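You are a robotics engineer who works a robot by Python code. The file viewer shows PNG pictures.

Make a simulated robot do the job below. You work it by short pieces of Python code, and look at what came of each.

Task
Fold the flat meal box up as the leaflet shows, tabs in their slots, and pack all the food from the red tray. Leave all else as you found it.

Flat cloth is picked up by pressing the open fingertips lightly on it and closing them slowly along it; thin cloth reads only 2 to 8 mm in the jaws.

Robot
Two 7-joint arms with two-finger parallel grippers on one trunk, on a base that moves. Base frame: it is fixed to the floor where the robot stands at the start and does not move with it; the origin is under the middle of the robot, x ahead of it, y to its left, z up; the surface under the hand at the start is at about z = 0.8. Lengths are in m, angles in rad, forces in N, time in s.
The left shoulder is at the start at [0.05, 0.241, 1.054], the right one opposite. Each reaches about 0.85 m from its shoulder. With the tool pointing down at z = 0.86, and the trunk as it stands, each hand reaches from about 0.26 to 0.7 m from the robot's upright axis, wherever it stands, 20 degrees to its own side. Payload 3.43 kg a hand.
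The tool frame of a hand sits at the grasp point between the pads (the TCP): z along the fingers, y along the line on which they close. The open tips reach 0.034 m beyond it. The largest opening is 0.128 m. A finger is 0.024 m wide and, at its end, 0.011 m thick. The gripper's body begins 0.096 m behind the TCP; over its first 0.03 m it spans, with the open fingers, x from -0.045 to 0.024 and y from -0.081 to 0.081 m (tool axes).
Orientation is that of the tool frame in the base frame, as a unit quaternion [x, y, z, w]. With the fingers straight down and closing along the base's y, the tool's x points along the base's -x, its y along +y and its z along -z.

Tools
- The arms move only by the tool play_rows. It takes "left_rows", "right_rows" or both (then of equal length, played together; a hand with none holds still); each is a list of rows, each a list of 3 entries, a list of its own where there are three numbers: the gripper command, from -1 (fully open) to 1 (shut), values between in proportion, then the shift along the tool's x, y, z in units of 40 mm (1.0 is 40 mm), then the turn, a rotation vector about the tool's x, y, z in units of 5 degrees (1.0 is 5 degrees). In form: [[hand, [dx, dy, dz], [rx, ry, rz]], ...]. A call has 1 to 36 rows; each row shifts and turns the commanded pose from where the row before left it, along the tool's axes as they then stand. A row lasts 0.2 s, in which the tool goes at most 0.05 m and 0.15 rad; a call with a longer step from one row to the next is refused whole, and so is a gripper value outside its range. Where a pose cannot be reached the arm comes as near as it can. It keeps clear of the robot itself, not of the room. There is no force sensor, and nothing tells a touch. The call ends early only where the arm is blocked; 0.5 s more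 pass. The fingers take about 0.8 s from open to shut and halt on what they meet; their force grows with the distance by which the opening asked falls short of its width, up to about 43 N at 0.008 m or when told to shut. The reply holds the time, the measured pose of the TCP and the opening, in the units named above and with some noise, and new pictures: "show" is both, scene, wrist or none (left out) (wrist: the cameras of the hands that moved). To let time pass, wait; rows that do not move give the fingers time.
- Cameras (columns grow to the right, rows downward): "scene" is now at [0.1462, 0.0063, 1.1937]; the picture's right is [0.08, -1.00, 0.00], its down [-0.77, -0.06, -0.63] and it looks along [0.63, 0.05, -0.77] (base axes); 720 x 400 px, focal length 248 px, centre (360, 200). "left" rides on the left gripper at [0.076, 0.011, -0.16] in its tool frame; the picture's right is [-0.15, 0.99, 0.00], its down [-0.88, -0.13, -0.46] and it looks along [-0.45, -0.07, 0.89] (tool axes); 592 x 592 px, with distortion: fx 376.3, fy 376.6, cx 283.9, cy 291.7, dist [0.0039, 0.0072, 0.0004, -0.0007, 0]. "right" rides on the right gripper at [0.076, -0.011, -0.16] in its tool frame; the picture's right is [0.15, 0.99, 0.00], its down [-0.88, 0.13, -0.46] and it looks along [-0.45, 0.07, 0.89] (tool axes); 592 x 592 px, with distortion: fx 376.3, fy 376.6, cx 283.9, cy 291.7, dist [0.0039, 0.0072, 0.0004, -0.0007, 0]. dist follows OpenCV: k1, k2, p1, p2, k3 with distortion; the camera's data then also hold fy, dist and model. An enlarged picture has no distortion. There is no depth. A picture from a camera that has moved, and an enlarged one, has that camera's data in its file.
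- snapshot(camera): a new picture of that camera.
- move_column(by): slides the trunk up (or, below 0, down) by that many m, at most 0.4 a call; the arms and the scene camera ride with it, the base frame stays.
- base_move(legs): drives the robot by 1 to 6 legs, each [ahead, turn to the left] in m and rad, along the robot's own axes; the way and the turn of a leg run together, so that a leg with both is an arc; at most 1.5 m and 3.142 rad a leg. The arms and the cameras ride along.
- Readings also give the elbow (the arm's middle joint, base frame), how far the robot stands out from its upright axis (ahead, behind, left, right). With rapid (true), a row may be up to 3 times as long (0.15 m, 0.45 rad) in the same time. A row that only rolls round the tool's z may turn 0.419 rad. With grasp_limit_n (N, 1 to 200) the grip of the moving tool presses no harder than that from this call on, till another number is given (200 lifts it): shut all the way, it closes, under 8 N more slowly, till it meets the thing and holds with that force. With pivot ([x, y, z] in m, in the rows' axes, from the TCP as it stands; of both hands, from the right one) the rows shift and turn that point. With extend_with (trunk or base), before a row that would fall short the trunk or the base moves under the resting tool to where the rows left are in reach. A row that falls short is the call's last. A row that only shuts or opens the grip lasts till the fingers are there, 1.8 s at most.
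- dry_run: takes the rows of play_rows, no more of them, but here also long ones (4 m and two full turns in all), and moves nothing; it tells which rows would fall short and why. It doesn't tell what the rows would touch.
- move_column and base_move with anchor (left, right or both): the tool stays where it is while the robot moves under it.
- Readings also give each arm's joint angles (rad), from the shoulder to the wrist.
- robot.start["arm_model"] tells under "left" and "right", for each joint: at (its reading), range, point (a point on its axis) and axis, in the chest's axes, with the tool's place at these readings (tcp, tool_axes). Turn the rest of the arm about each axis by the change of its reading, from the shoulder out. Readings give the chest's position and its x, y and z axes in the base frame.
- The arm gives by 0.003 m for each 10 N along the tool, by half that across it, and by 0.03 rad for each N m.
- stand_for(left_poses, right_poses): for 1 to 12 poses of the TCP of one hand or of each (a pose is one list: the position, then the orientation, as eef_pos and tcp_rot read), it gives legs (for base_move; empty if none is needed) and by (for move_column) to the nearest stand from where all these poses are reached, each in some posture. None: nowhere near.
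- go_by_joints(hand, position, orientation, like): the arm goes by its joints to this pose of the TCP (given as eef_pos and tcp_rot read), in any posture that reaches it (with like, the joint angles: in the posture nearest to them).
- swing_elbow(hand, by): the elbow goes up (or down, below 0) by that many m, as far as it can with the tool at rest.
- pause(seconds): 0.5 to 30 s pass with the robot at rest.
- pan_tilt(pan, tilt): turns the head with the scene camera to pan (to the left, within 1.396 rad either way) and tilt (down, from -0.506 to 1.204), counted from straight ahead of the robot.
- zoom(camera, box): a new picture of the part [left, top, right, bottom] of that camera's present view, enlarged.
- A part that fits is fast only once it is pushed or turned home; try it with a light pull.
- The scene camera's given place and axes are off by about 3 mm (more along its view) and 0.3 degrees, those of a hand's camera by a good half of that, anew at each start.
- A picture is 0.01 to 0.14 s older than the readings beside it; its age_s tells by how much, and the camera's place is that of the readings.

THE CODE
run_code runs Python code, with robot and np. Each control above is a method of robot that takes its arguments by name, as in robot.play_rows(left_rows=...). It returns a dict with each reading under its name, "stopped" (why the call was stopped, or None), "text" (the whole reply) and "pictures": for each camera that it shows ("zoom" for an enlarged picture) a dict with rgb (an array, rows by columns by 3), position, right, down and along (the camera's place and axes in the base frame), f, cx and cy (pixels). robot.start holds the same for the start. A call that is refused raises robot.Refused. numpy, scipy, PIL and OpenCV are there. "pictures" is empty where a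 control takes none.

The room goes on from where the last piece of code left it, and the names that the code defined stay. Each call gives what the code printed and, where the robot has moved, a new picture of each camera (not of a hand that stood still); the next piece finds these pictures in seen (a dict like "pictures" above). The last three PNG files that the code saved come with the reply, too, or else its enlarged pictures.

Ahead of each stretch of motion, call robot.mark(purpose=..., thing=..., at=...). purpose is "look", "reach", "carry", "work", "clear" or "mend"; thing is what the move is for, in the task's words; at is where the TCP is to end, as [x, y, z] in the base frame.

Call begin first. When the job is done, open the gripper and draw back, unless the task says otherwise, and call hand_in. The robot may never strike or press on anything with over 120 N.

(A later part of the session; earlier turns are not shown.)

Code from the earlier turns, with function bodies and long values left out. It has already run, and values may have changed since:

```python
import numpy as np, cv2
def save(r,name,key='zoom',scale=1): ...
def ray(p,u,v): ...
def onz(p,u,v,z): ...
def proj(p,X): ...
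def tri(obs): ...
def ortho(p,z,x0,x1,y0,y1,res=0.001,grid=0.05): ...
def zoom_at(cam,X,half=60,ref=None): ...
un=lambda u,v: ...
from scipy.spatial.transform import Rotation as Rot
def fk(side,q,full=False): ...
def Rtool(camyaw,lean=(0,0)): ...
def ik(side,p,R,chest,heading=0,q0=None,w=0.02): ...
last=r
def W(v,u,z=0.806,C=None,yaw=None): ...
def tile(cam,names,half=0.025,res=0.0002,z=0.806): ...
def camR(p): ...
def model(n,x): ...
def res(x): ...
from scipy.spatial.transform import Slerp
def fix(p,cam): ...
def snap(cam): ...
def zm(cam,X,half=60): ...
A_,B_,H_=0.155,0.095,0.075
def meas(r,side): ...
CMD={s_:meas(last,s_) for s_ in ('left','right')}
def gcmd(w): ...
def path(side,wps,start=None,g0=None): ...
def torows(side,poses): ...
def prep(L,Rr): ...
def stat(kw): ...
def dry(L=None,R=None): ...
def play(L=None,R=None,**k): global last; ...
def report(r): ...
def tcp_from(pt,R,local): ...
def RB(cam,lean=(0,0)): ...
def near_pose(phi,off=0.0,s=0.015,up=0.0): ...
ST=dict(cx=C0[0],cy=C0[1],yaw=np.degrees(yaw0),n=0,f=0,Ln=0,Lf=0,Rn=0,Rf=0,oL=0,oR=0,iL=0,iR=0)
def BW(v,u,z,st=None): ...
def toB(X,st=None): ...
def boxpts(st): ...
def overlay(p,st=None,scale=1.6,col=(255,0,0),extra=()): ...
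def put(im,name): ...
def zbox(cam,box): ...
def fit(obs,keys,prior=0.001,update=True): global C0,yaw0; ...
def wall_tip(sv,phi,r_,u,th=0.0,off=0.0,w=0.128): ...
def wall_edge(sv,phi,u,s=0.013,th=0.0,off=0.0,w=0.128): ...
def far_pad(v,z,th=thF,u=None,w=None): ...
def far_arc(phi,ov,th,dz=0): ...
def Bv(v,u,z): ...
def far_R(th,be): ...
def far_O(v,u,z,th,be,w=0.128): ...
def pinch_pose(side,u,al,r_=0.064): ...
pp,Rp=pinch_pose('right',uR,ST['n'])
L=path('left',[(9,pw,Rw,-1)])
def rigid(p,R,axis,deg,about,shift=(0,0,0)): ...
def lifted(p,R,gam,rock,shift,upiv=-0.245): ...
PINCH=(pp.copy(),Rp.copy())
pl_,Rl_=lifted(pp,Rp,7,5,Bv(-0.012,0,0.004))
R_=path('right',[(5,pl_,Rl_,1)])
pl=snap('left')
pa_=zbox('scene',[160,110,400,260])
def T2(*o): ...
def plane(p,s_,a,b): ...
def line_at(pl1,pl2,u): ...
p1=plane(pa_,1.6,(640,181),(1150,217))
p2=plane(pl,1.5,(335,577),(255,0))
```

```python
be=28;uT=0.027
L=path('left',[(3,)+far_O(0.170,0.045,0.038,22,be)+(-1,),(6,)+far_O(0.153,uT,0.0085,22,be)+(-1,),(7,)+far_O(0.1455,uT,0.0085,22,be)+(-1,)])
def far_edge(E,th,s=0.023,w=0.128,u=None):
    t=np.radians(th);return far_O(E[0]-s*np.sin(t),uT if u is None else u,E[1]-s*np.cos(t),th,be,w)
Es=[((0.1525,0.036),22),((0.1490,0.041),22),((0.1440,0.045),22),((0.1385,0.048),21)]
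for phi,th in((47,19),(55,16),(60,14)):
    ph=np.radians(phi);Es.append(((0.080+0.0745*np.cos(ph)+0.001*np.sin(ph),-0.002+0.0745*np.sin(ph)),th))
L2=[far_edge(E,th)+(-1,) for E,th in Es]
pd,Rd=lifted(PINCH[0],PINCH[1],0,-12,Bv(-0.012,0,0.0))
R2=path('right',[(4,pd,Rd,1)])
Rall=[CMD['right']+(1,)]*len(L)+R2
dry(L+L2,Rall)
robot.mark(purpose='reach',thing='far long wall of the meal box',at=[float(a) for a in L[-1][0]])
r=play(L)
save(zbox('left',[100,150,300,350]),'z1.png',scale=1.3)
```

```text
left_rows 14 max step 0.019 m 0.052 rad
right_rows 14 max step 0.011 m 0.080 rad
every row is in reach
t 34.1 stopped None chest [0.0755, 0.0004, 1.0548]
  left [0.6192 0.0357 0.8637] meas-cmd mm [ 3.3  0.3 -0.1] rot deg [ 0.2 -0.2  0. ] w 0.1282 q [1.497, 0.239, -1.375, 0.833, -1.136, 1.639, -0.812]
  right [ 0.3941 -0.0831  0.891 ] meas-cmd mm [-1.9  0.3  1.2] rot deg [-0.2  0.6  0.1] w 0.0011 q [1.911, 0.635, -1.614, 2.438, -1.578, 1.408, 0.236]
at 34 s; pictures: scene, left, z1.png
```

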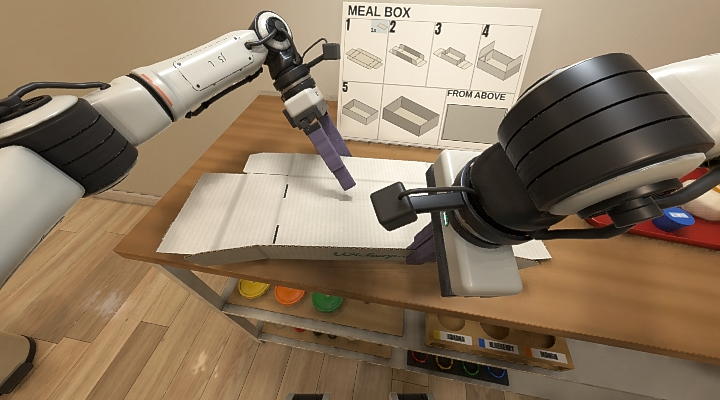

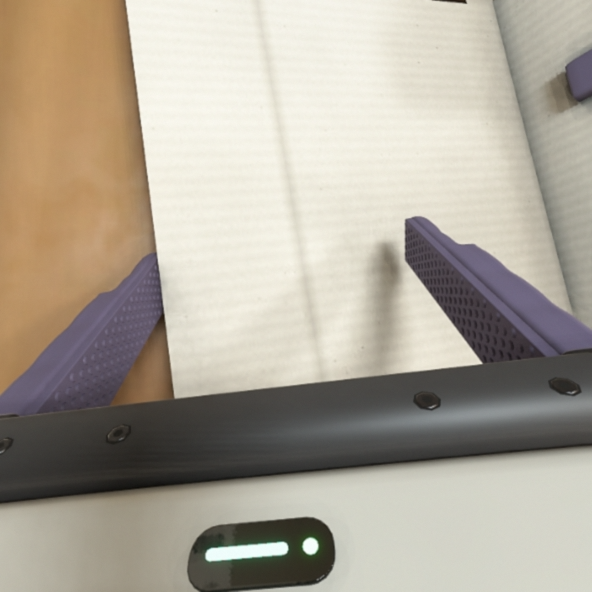

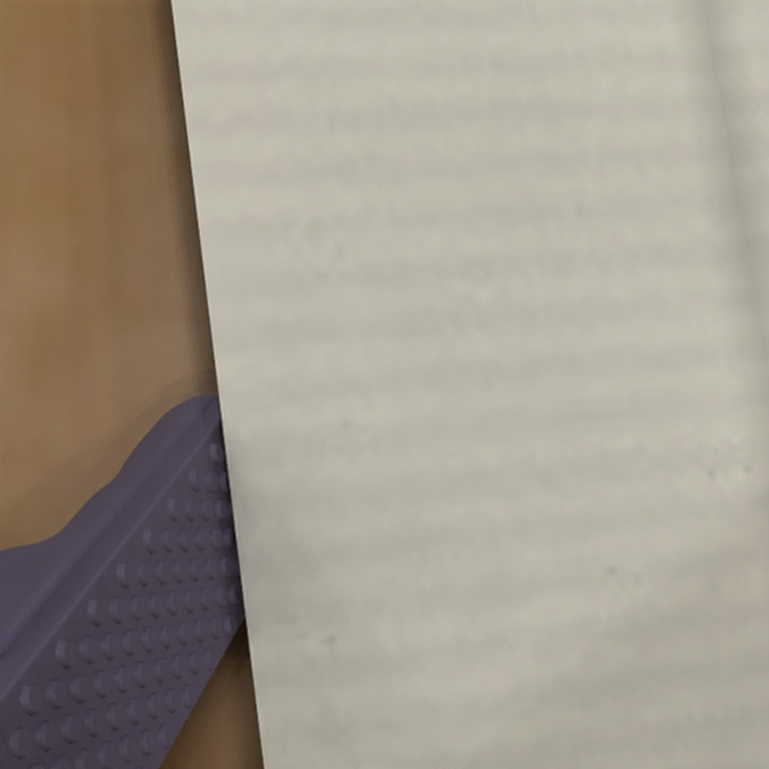

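```python
robot.mark(purpose='work',thing='far long wall of the meal box',at=[float(a) for a in L2[-1][0]])
r=play(L2,R2)
ST['cx']-=0.015;ST.update(n=90,f=60)
pl=snap('left')
pa_=zbox('scene',[170,120,410,280]);put(overlay(pa_),'z1.png');put(overlay(pl,scale=1.5),'z2.png')
```

```text
t 36.1 stopped None chest [0.0751, 0.0004, 1.0552]
  left [0.5775 0.034  0.8905] meas-cmd mm [ 1.2 -0.2  2.2] rot deg [-0.1 -0.4  0.2] w 0.1282 q [1.548, 0.454, -1.41, 1.316, -1.148, 1.454, -0.613]
  right [ 0.409  -0.0754  0.8686] meas-cmd mm [-5.1 -1.3  1.9] rot deg [0.1 1.2 1.1] w 0.0011 q [1.831, 0.51, -1.663, 2.103, -1.337, 1.485, -0.051]
at 36 s; pictures: scene, right, left, z1.png, z2.png
```

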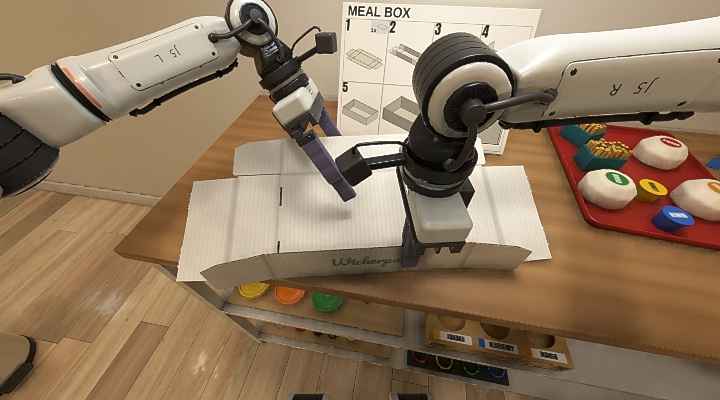

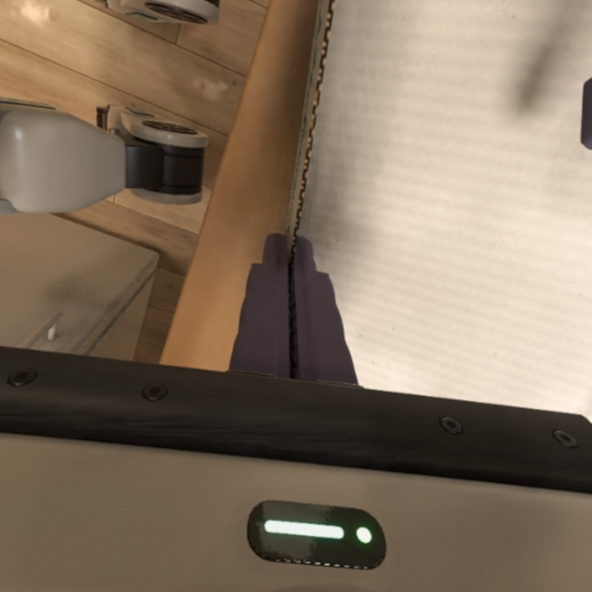

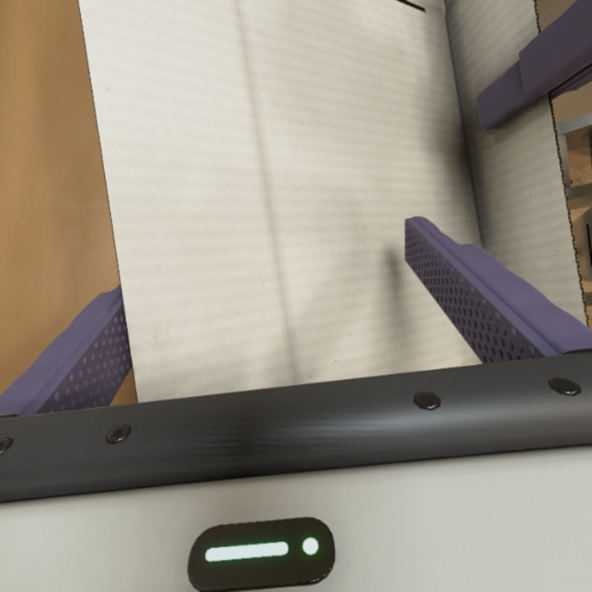

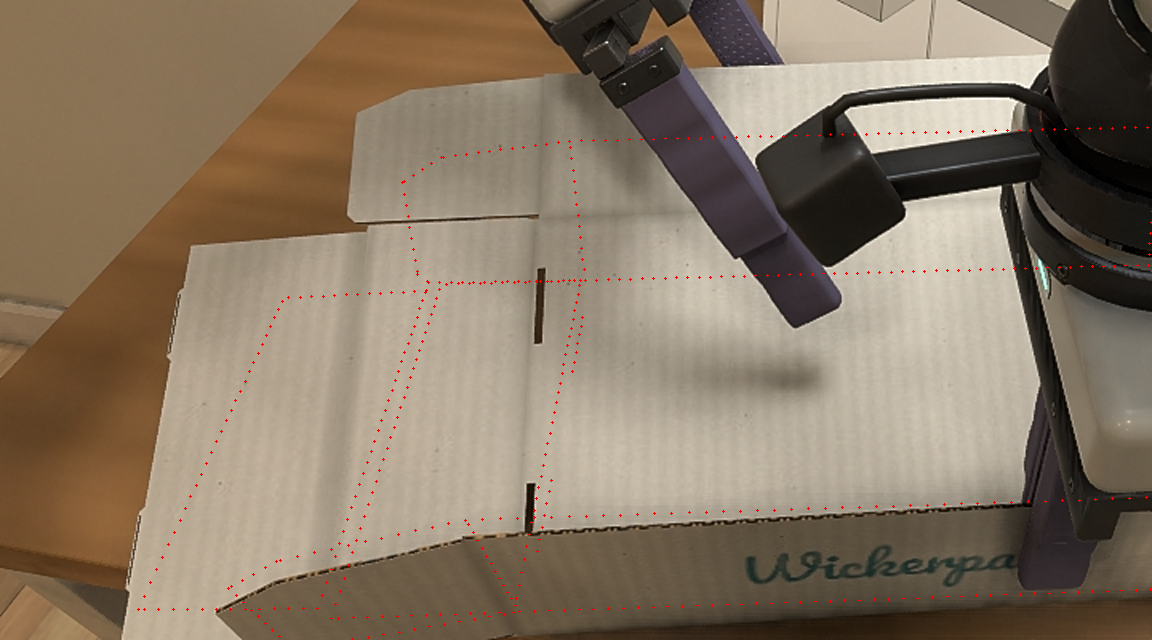

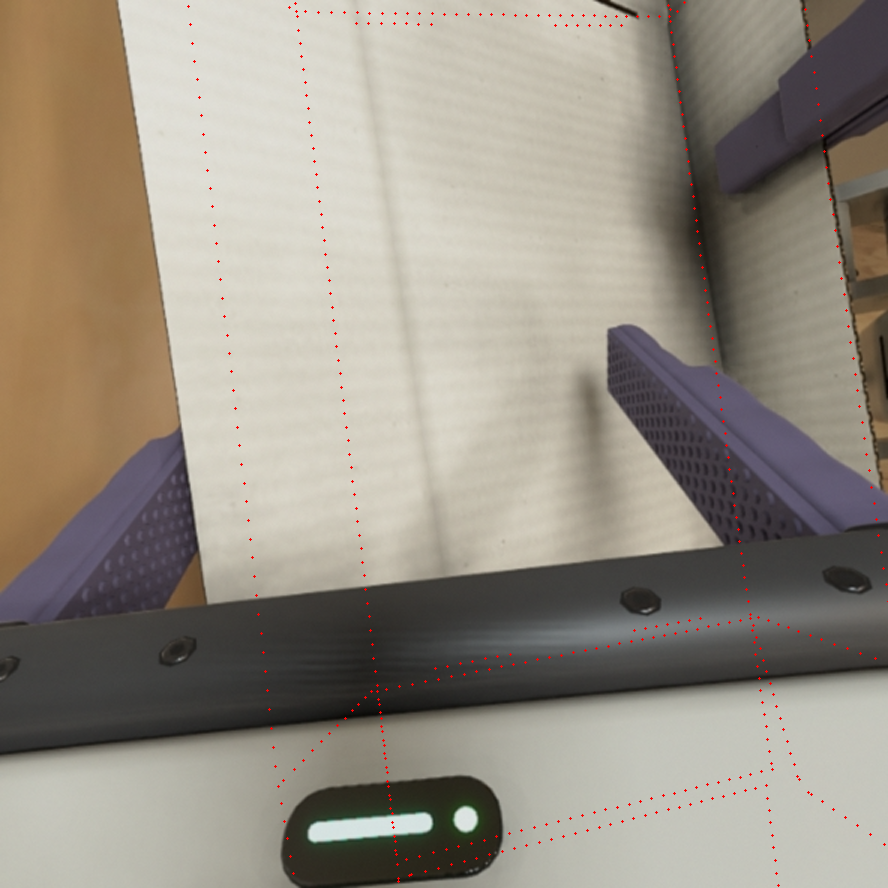

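```python
p1=plane(pa_,1.6,(547,74),(1040,56));p2=plane(pl,1.5,(205,603),(119,0))
print('edge',[toB(line_at(p1,p2,u)) for u in (0.15,0.04,-0.1)])
p1=plane(pa_,1.6,(545,216),(760,211));p2=plane(pl,1.5,(441,565),(360,10))
print('crease',[toB(line_at(p1,p2,u)) for u in (0.15,0.04,-0.1)])
p1=plane(pa_,1.6,(466,537),(1020,504));p2=plane(pl,1.5,(880,490),(803,0))
print('near top',[toB(line_at(p1,p2,u)) for u in (0.15,0.04,-0.1)])
p,Q=meas(last,'left')
print('O tip',toB(p+Q@[0,-0.064,0.034]),'I tip',toB(p+Q@[0,0.064,0.034]))
for side in('left','right'):
    P_,R_=fk(side,last[side+'_joint angles']);print(side,(P_+last['chest position']-CMD[side][0])*1000)
pb_=zbox('scene',[360,120,600,280]);put(overlay(pb_),'z1.png')
```

```text
edge [array([0.1384, 0.15  , 0.102 ]), array([0.1412, 0.04  , 0.1019]), array([ 0.1448, -0.1   ,  0.1017])]
crease [array([0.0701, 0.15  , 0.07  ]), array([0.0722, 0.04  , 0.0676]), array([ 0.0749, -0.1   ,  0.0647])]
near top [array([-0.1013,  0.15  ,  0.0739]), array([-0.0983,  0.04  ,  0.0745]), array([-0.0944, -0.1   ,  0.0751])]
O tip [0.1292 0.0265 0.0428] I tip [0.0047 0.026  0.0729]
left [0.9436 0.5493 2.5412]
right [-3.6082 -0.5882  2.3018]
at 36 s; pictures: z1.png
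```

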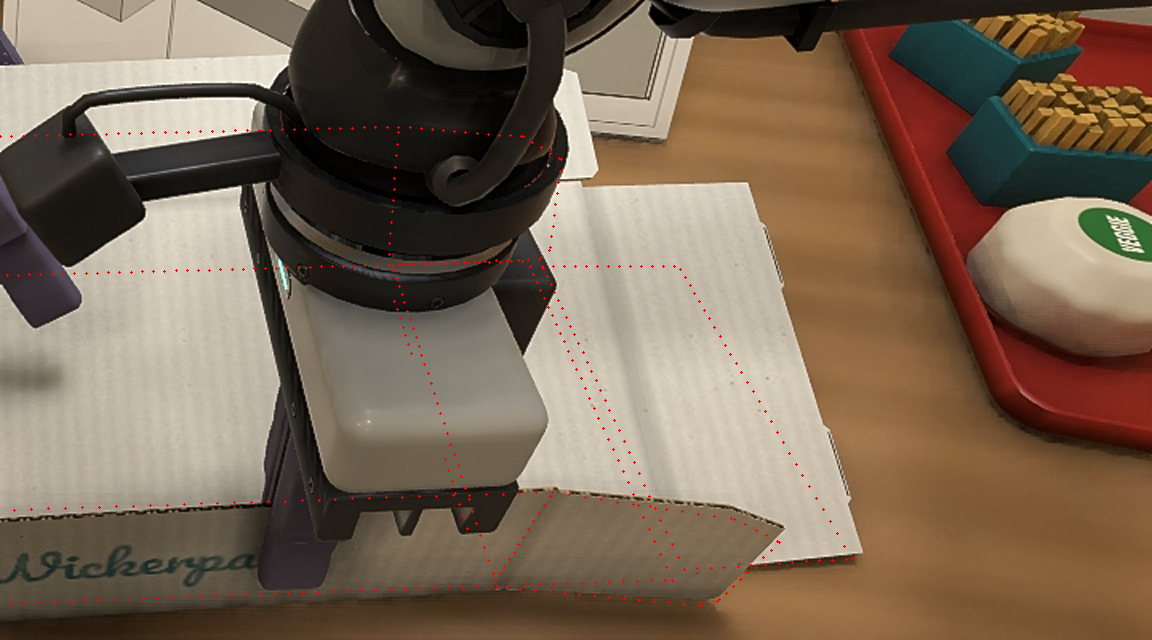

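```python
from scipy.optimize import brentq
cb=np.cos(np.radians(be));corner=0.012*np.sin(np.radians(be))
def chain(psi,kap,N):
    a,b=np.radians(psi),np.radians(psi+kap);F=np.array(N)+0.19*np.array([np.cos(a),np.sin(a)]);return F,F+0.075*np.array([np.cos(b),np.sin(b)])
def press_pose(psi,kap,N,s,pen):
    F,E=chain(psi,kap,N);a=np.radians(psi);nb=np.array([-np.sin(a),np.cos(a)])
    def gap(th):
        t=np.radians(th);f=np.array([-np.sin(t),-np.cos(t)]);n=np.array([-np.cos(t),np.sin(t)])
        return (E+(s+corner)*f+0.128*n-np.array(N))@nb+pen
    th=brentq(gap,-30,40);t=np.radians(th)
    print(psi,kap,'E',E,'th %.1f'%th,'O low z %.4f'%(E[1]-(s+corner)*np.cos(t)))
    return far_edge(E,th,s)+(-1,)
s0=0.060
L=[far_edge((0.1432,0.1005),9,s0)+(-1,),far_edge((0.1438,0.100),4,s0)+(-1,)]
for psi,kap,N,s_,pen in [(20.8,6,(-0.101,-0.001),s0,0),(17.5,13,(-0.100,-0.001),s0,0.001),(13,24,(-0.099,-0.001),0.059,0.001),(8,35,(-0.099,-0.001),0.057,0.001),(3.5,45,(-0.099,-0.001),0.055,0.001),(0,52,(-0.099,-0.002),0.053,0.001),(0,53,(-0.099,-0.002),0.0525,0.004)]:
    L.append(press_pose(psi,kap,N,s_,pen))
dry(L)
```

```text
20.8 6 E [0.1436 0.1003] th 3.2 O low z 0.0348
17.5 13 E [0.1458 0.0942] th 2.5 O low z 0.0286
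13 24 E [0.146  0.0869] th 1.1 O low z 0.0223
8 35 E [0.144  0.0766] th 0.1 O low z 0.0140
3.5 45 E [0.1403 0.0668] th -0.6 O low z 0.0061
0 52 E [0.1372 0.0571] th -0.7 O low z -0.0015
0 53 E [0.1361 0.0579] th -2.6 O low z -0.0002
left_rows 9 max step 0.010 m 0.087 rad
every row is in reach
at 36 s; pictures: scene
```

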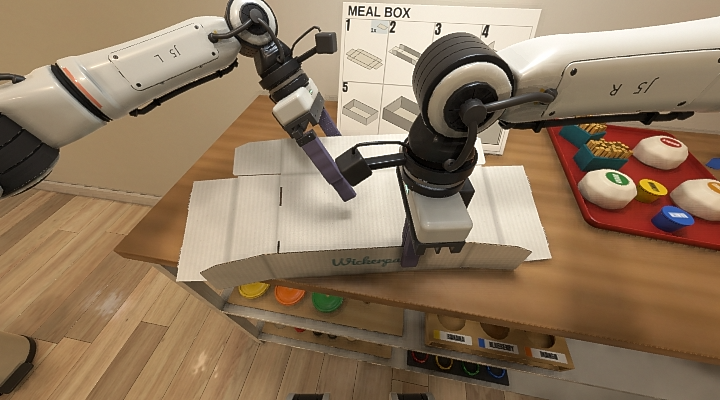

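```python
robot.mark(purpose='work',thing='far long wall of the meal box',at=[float(a) for a in L[-1][0]])
r=play(L)
ST['cx']-=0.004;ST.update(n=90,f=53)
pl=snap('left')
pa_=zbox('scene',[170,120,410,280]);put(overlay(pa_),'z1.png');put(overlay(pl,scale=1.5),'z2.png')
pb_=zbox('scene',[360,120,600,280]);put(overlay(pb_),'z3.png')
```

```text
t 38.4 stopped None chest [0.0752, 0.0004, 1.0553]
  left [0.5798 0.0343 0.8396] meas-cmd mm [ 3.  -0.4  3.6] rot deg [-0.4  0.6  0.2] w 0.1279 q [1.482, 0.571, -1.471, 1.604, -1.422, 1.18, -0.557]
  right [ 0.4113 -0.0748  0.8686] meas-cmd mm [-2.8 -0.7  1.9] rot deg [0.1 0.5 0.9] w 0.0011 q [1.833, 0.508, -1.665, 2.105, -1.346, 1.484, -0.044]
at 38 s; pictures: scene, left, z1.png, z2.png, z3.png
```

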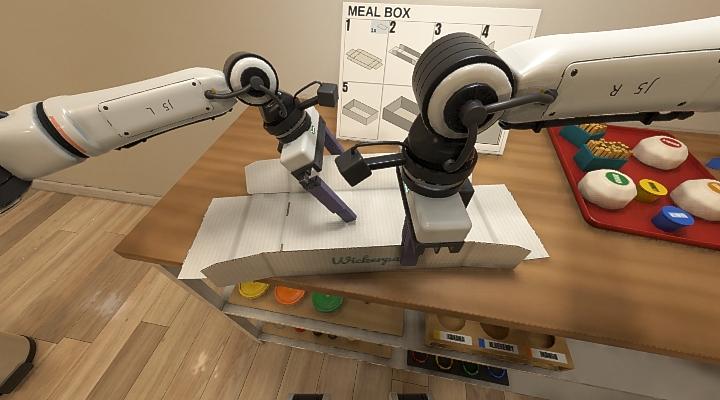

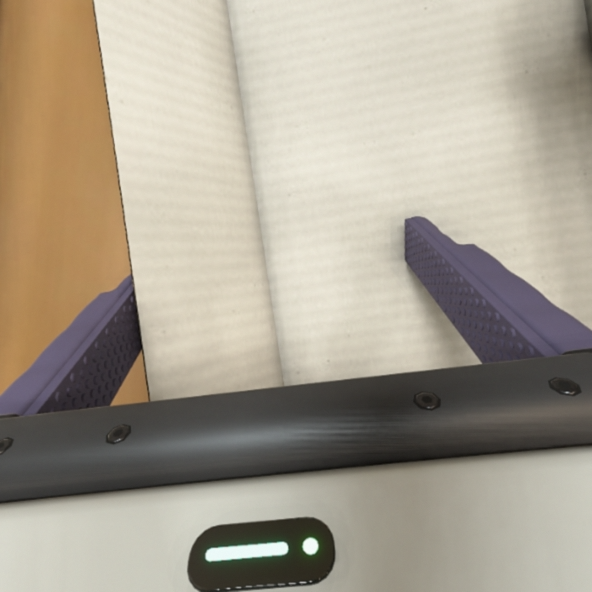

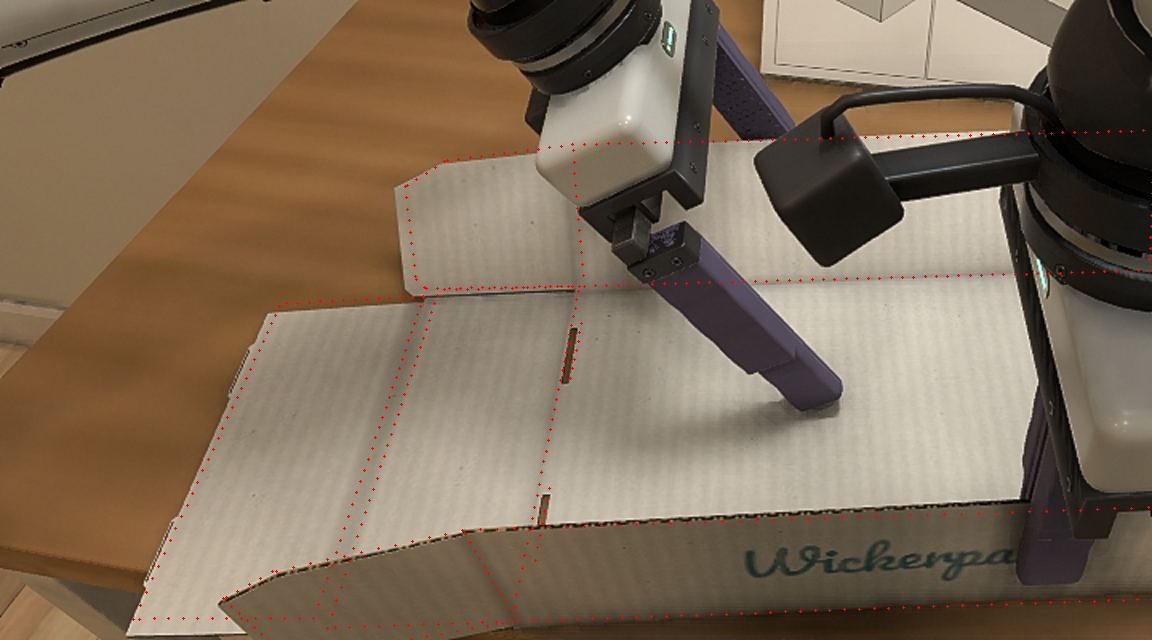

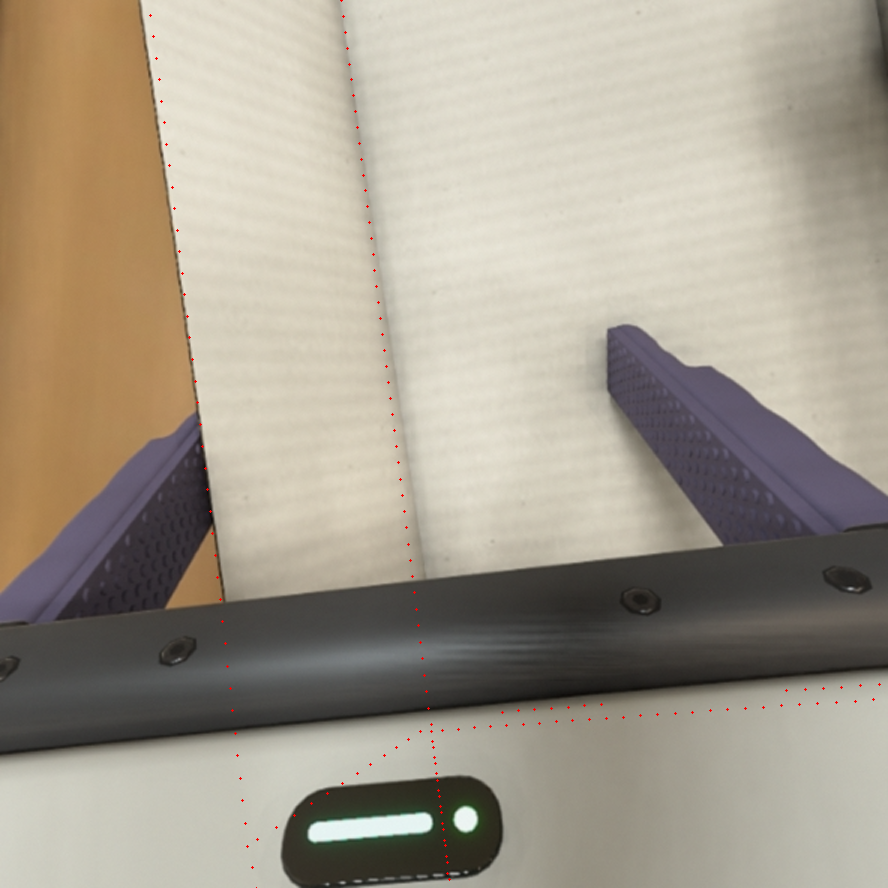

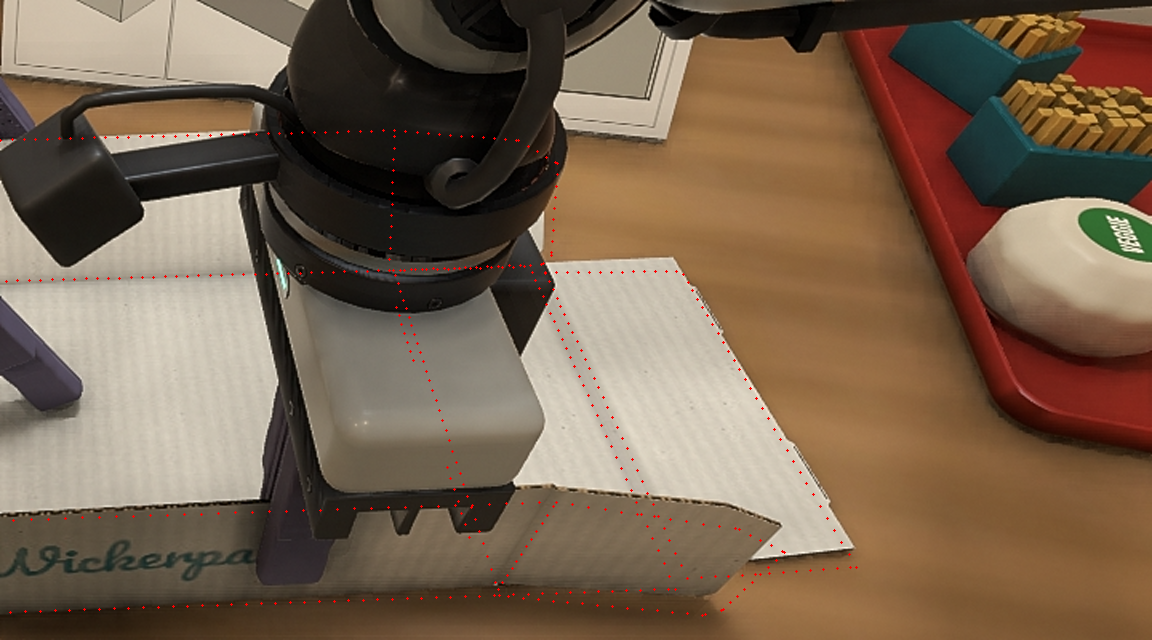

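```python
fit([(pa_,1.6,'wallLn',464,532),(pb_,1.6,'wallRn',554,486),(pa_,1.6,'earBLn',219,603),(pb_,1.6,'earBRn',781,524),
 (pa_,1.6,'inLf',268,313),(pa_,1.6,'inLn',126,635),(pb_,1.6,'inRf',673,257),(pb_,1.6,'inRn',853,547),(pa_,1.6,'slotLf+',574,329),(pa_,1.6,'slotLf-',565,383),(pa_,1.6,'earBLf',395,188),(pl,1.5,('wallLf','wallRf'),224,600),(pl,1.5,('wallLf','wallRf'),141,0)],['cx','cy','yaw','n','f','Ln','Rn'])
p,Q=CMD['right'];print('right tcp in box',toB(p),toB(meas(last,'right')[0]))
wR=0.085
Rpress=RB(90,(3,180))
pin=tcp_from(BW(-B_-0.001+wR,-0.06,-0.002-0.0075),Rpress,[0,wR/2,0.034]);print(toB(pin),Rpress[:,1])
R_=[]
n=7
for k in range(1,n+1):
    t=k/n;w=wR*min(1,(k+0.5)/n)
    pos=p+(pin-p)*t*np.array([1,1,0])+np.array([0,0,(pin[2]+0.012-p[2])*t**2])
    R_.append((pos,Slerp([0,1],Rot.from_matrix([Q,Rpress]))(t).as_matrix(),gcmd(w)))
R_+=[(pin+[0,0,0.005],Rpress,gcmd(wR)),(pin,Rpress,gcmd(wR))]
dry(None,R_)
robot.mark(purpose='work',thing='hold the base of the meal box',at=[float(a) for a in pin])
r=play(None,R_)
pl=snap('left')
pa_=zbox('scene',[170,130,410,290]);put(overlay(pa_),'z1.png');put(overlay(pl,scale=1.5),'z2.png')
pb_=zbox('scene',[360,130,600,290]);put(overlay(pb_),'z3.png')
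```

```text
{'cx': 0.5016, 'cy': -0.0098, 'yaw': 3.2392, 'n': 91.6138, 'f': 52.87, 'Ln': -7.9211, 'Rn': -6.885} res mm [ 0.6  0.1 -0.2  0.1  2.1  0.5 -2.   0.9  1.3  0.2  1.2 -0.1 -2.1  2.1
 -1.9  1.1  0.7 -0.7  0.5  0.3 -0.2  2.6 -0.1  0.6]
right tcp in box [-0.0909 -0.0593  0.0632] [-0.0938 -0.0598  0.0651]
[-0.0517 -0.06    0.0267] [ 0.997   0.0564 -0.0523]
right_rows 9 max step 0.009 m 0.008 rad
every row is in reach
t 40.4 stopped None chest [0.074, 0.0001, 1.0543]
  left [0.5784 0.0336 0.8406] meas-cmd mm [ 1.6 -1.1  4.6] rot deg [-0.1  0.4  0.1] w 0.128 q [1.482, 0.572, -1.473, 1.606, -1.424, 1.18, -0.555]
  right [ 0.453  -0.0724  0.8373] meas-cmd mm [-0.4  0.2  7.1] rot deg [ 0.3 -1.  -0.3] w 0.0849 q [1.749, 0.476, -1.71, 1.943, -1.407, 1.464, -0.18]
at 40 s; pictures: scene, right, z1.png, z2.png, z3.png
```

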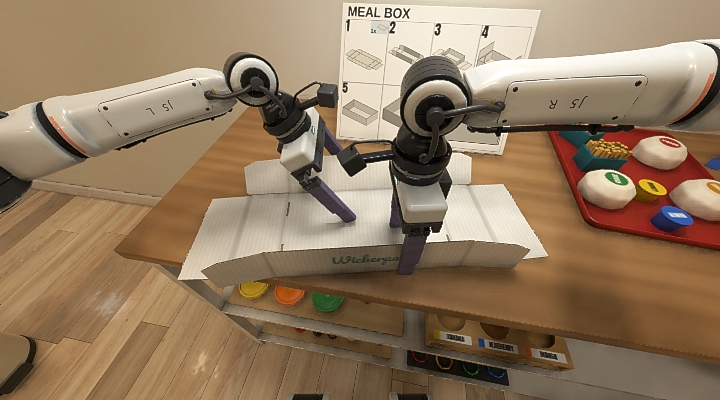

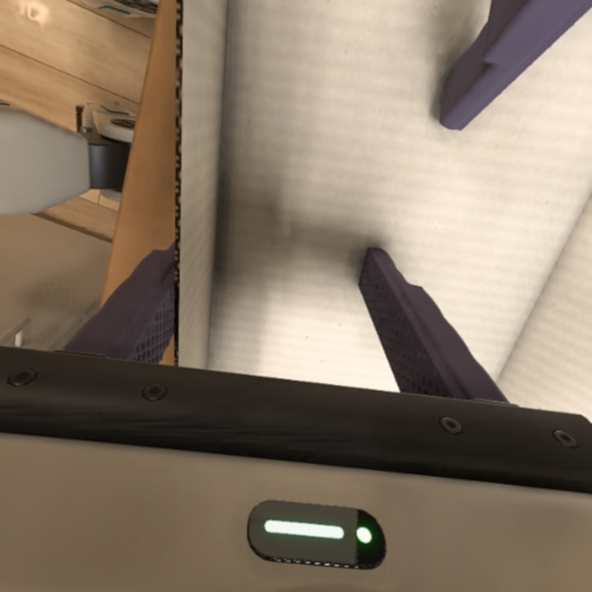

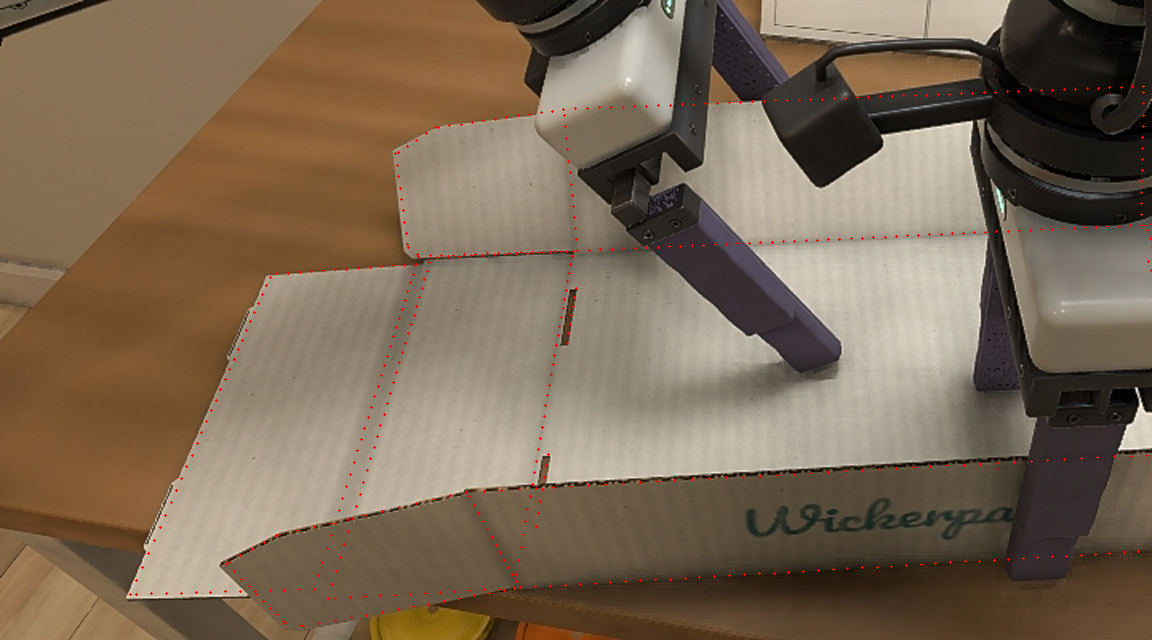

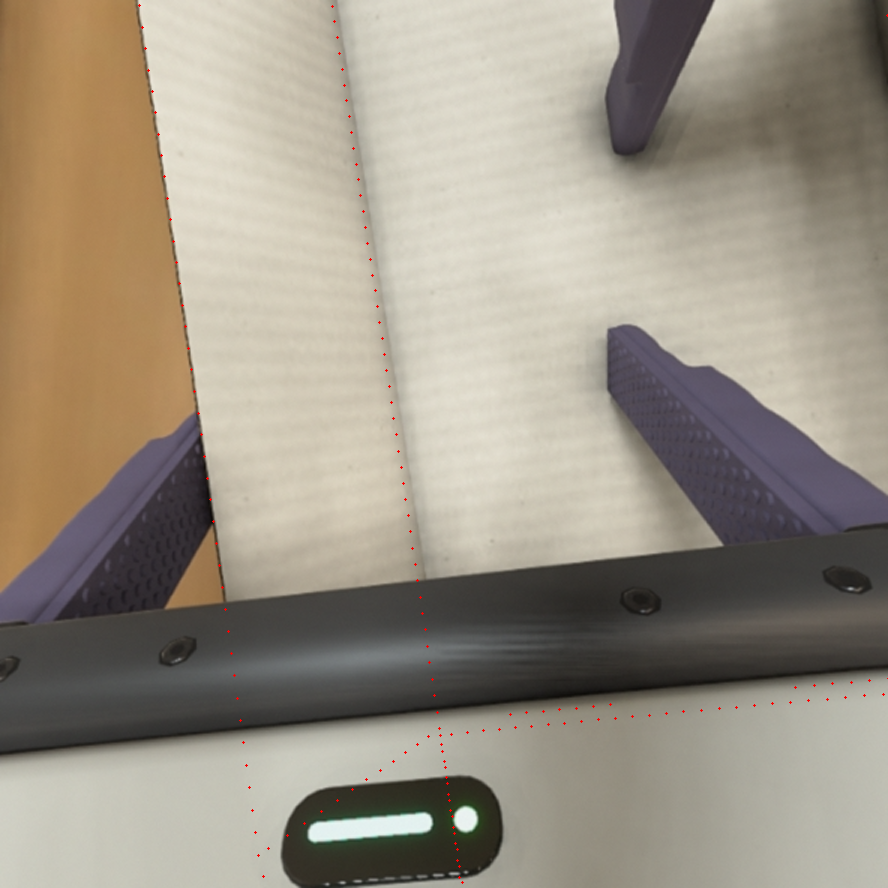

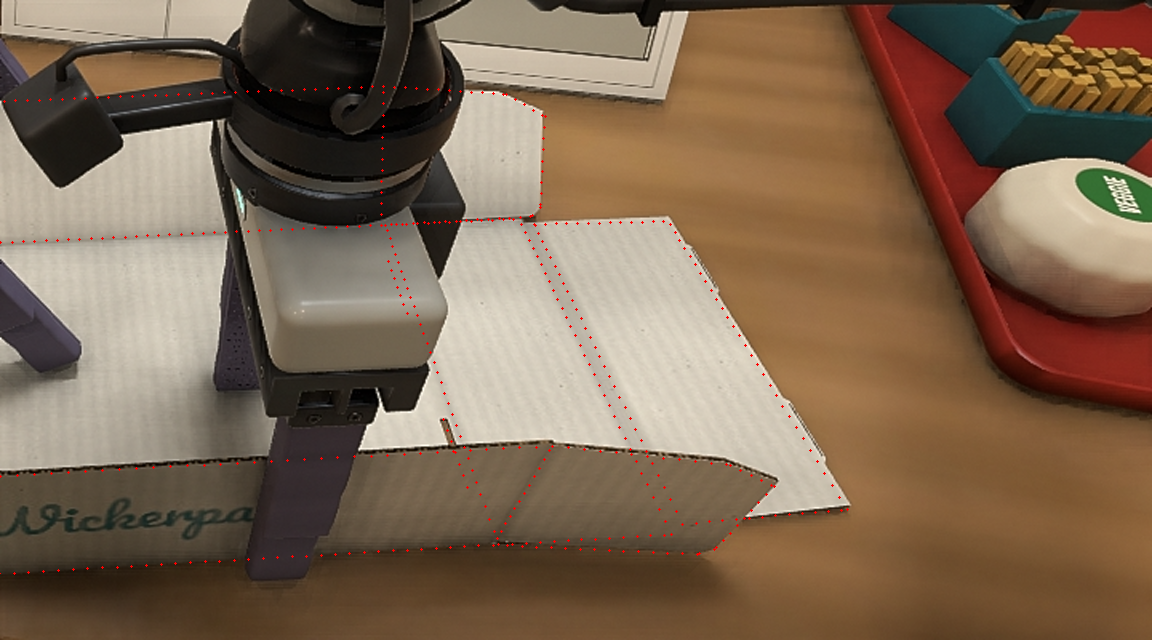

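```python
def far_corner(phi,r_,u,w,be_=28,th=0):
    R=far_R(th,be_);ph=np.radians(phi)
    Tp=np.array([B_,-0.001])+r_*np.array([np.cos(ph),np.sin(ph)])+0.0015*np.array([np.sin(ph),-np.cos(ph)])
    sx=-np.sign(R[2,0])
    return tcp_from(BW(Tp[0],u,Tp[1]),R,[sx*0.012,-w/2,0.034]),R,gcmd(w)
p,Q=CMD['left'];print(toB(p+Q@[0,-0.064,0.034]))
L=[far_O(0.1375,0.030,0.014,-1,28)+(-1,),far_O(0.129,0.036,0.030,0,28)+(-1,),far_O(0.117,0.044,0.048,0,28,0.118)+(gcmd(0.106),),far_O(0.105,0.05,0.060,0,28,0.106)+(gcmd(0.094),)]
for phi,w,wg in((95,0.094,0.082),(108,0.082,0.07),(121,0.07,0.07),(133,0.07,0.07),(143,0.07,0.07),(150,0.07,0.07),(154,0.07,0.07),(154,0.07,0.07)):
    L.append(far_corner(phi,0.059,0.06,w)[:2]+(gcmd(wg),))
# grip leads the pose only slightly: both lag about the same
L=[(a,b,gcmd(w)) for (a,b,_),w in zip(L,[0.128,0.128,0.118,0.106,0.094,0.082]+[0.07]*6)]
dry(L)
robot.mark(purpose='work',thing='far long wall of the meal box',at=[float(a) for a in L[-1][0]])
r=play(L)
ST['f']=150
pl=snap('left');pr=snap('right')
pa_=zbox('scene',[170,130,410,290]);put(overlay(pa_),'z1.png');put(np.hstack([overlay(pl,scale=1.3),overlay(pr,scale=1.3)]),'z2.png')
```

```text
[0.1425 0.0225 0.0055]
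left_rows 12 max step 0.021 m 0.037 rad
every row is in reach
t 42.9 stopped None chest [0.0741, 0.0002, 1.054]
  left [0.5065 0.0561 0.8706] meas-cmd mm [1.  0.2 5.2] rot deg [-0.2 -1.1  0.1] w 0.0706 q [1.52, 0.742, -1.435, 1.932, -1.424, 1.206, -0.349]
  right [ 0.453  -0.072   0.8371] meas-cmd mm [-0.4  0.6  6.9] rot deg [ 0.2 -1.3 -0.3] w 0.0849 q [1.751, 0.476, -1.71, 1.946, -1.41, 1.463, -0.175]
at 44 s; pictures: scene, left, z1.png, z2.png
```

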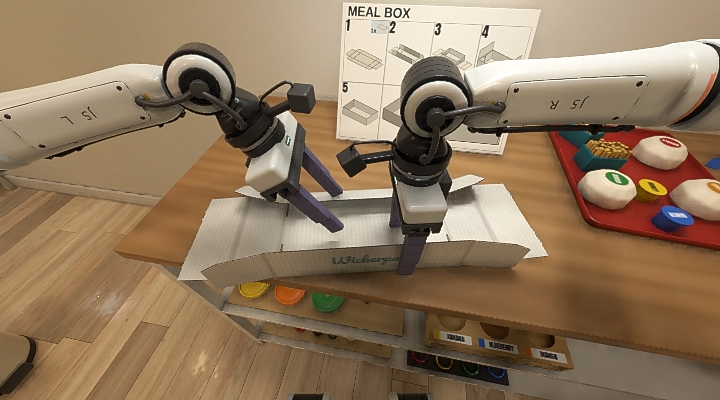

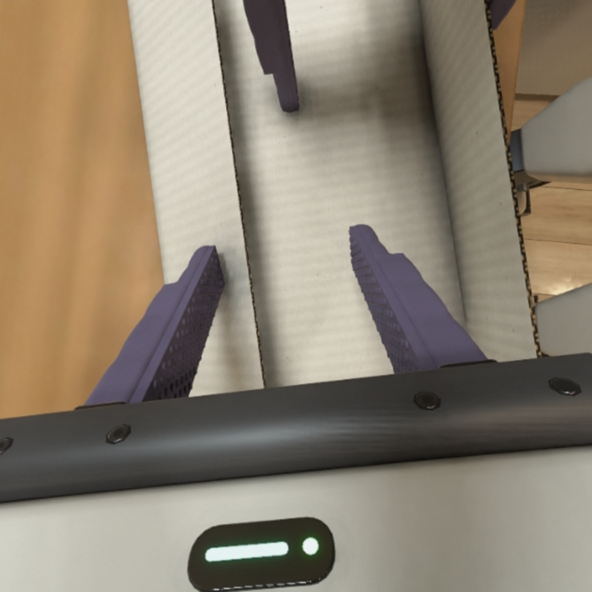

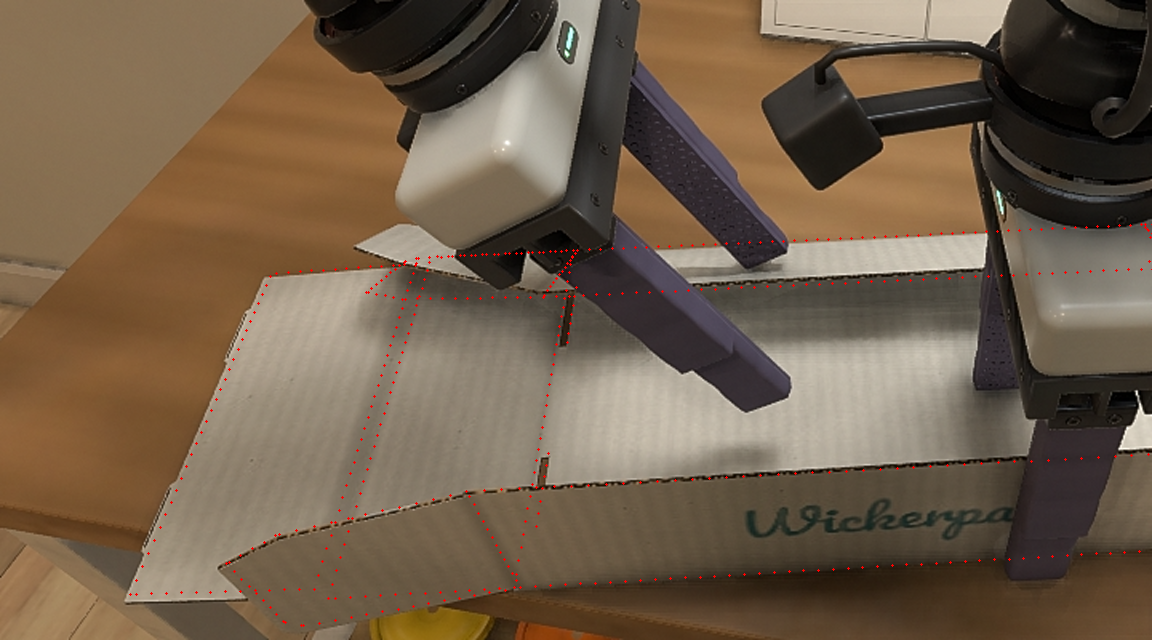

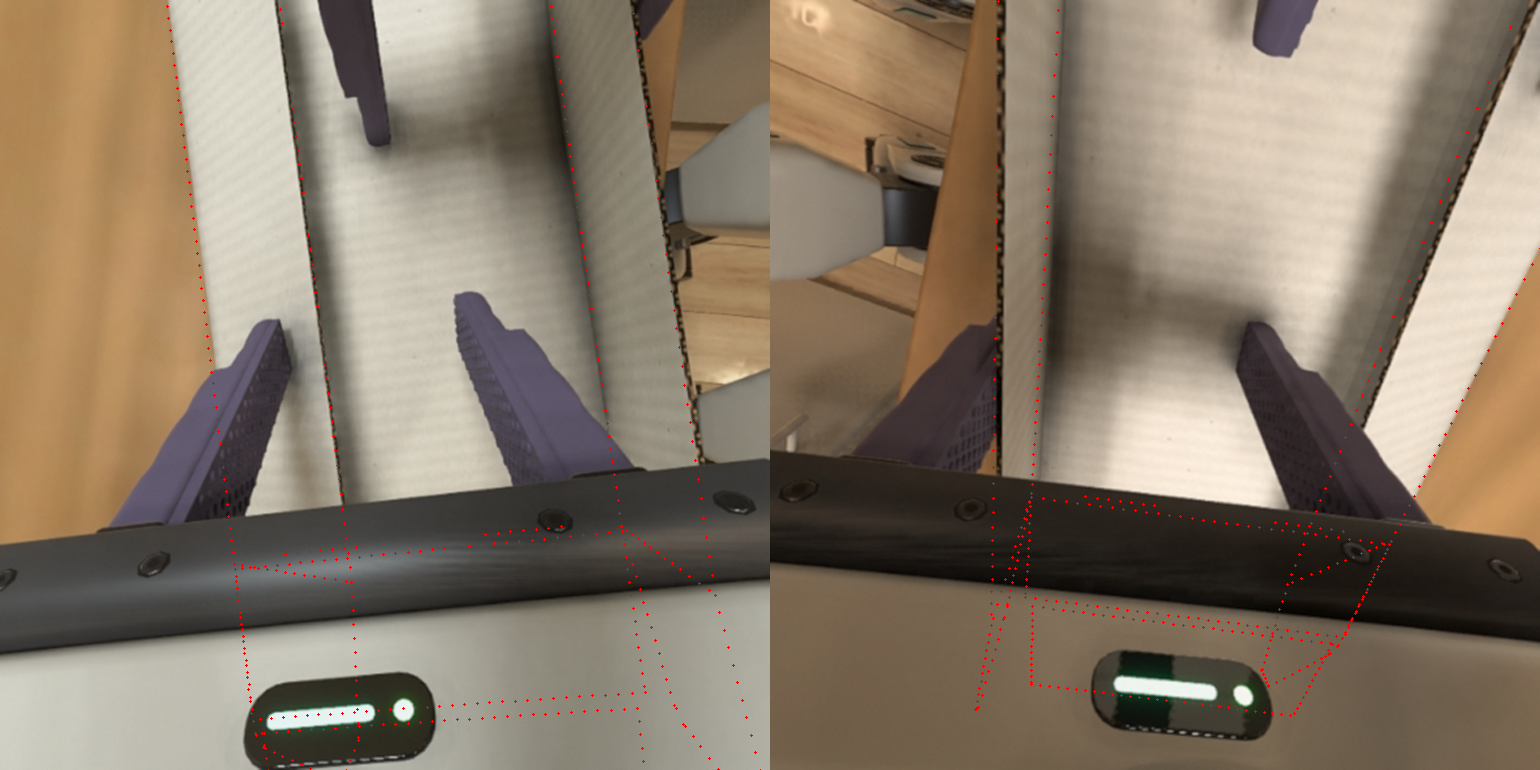

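```python
L=[far_corner(phi,r_,0.06,0.07) for phi,r_ in((146,0.06),(132,0.061),(115,0.062),(97,0.063),(82,0.066))]
Re=far_R(0,28)
def tipL(v,u,z,R=None): 
    R=Re if R is None else R
    return tcp_from(BW(v,u,z),R,[0,0,0.034]),R
s_=(L[-1][0],L[-1][1])
L+=path('left',[(2,)+tipL(0.085,0.09,0.10)+(gcmd(0.07),),(5,)+tipL(0.145,0.185,0.105)+(1,),(6,)+tipL(0.150,0.195,0.10)+(1,)],start=s_,g0=gcmd(0.07))
dry(L)
robot.mark(purpose='reach',thing='far left ear of the meal box',at=[float(a) for a in L[-1][0]])
r=play(L)
ST.update(f=79,Lf=-8,Rf=-8)
pl=snap('left');pr=snap('right')
pa_=zbox('scene',[170,130,410,290]);put(overlay(pa_),'z1.png');put(np.hstack([overlay(pl,scale=1.3),overlay(pr,scale=1.3)]),'z2.png')
```

```text
left_rows 11 max step 0.045 m 0.000 rad
every row is in reach
t 46.8 stopped None chest [0.0742, 0.0002, 1.0539]
  left [0.638  0.2076 0.9342] meas-cmd mm [-1.4 -1.7  0.7] rot deg [ 0.  -0.4 -0.1] w 0.0001 q [1.592, 0.744, -1.311, 1.237, -1.236, 1.566, -0.979]
  right [ 0.4531 -0.0719  0.8371] meas-cmd mm [-0.3  0.7  6.9] rot deg [ 0.2 -1.3 -0.2] w 0.0849 q [1.751, 0.476, -1.71, 1.946, -1.41, 1.463, -0.175]
at 47 s; pictures: scene, left, z1.png, z2.png
```

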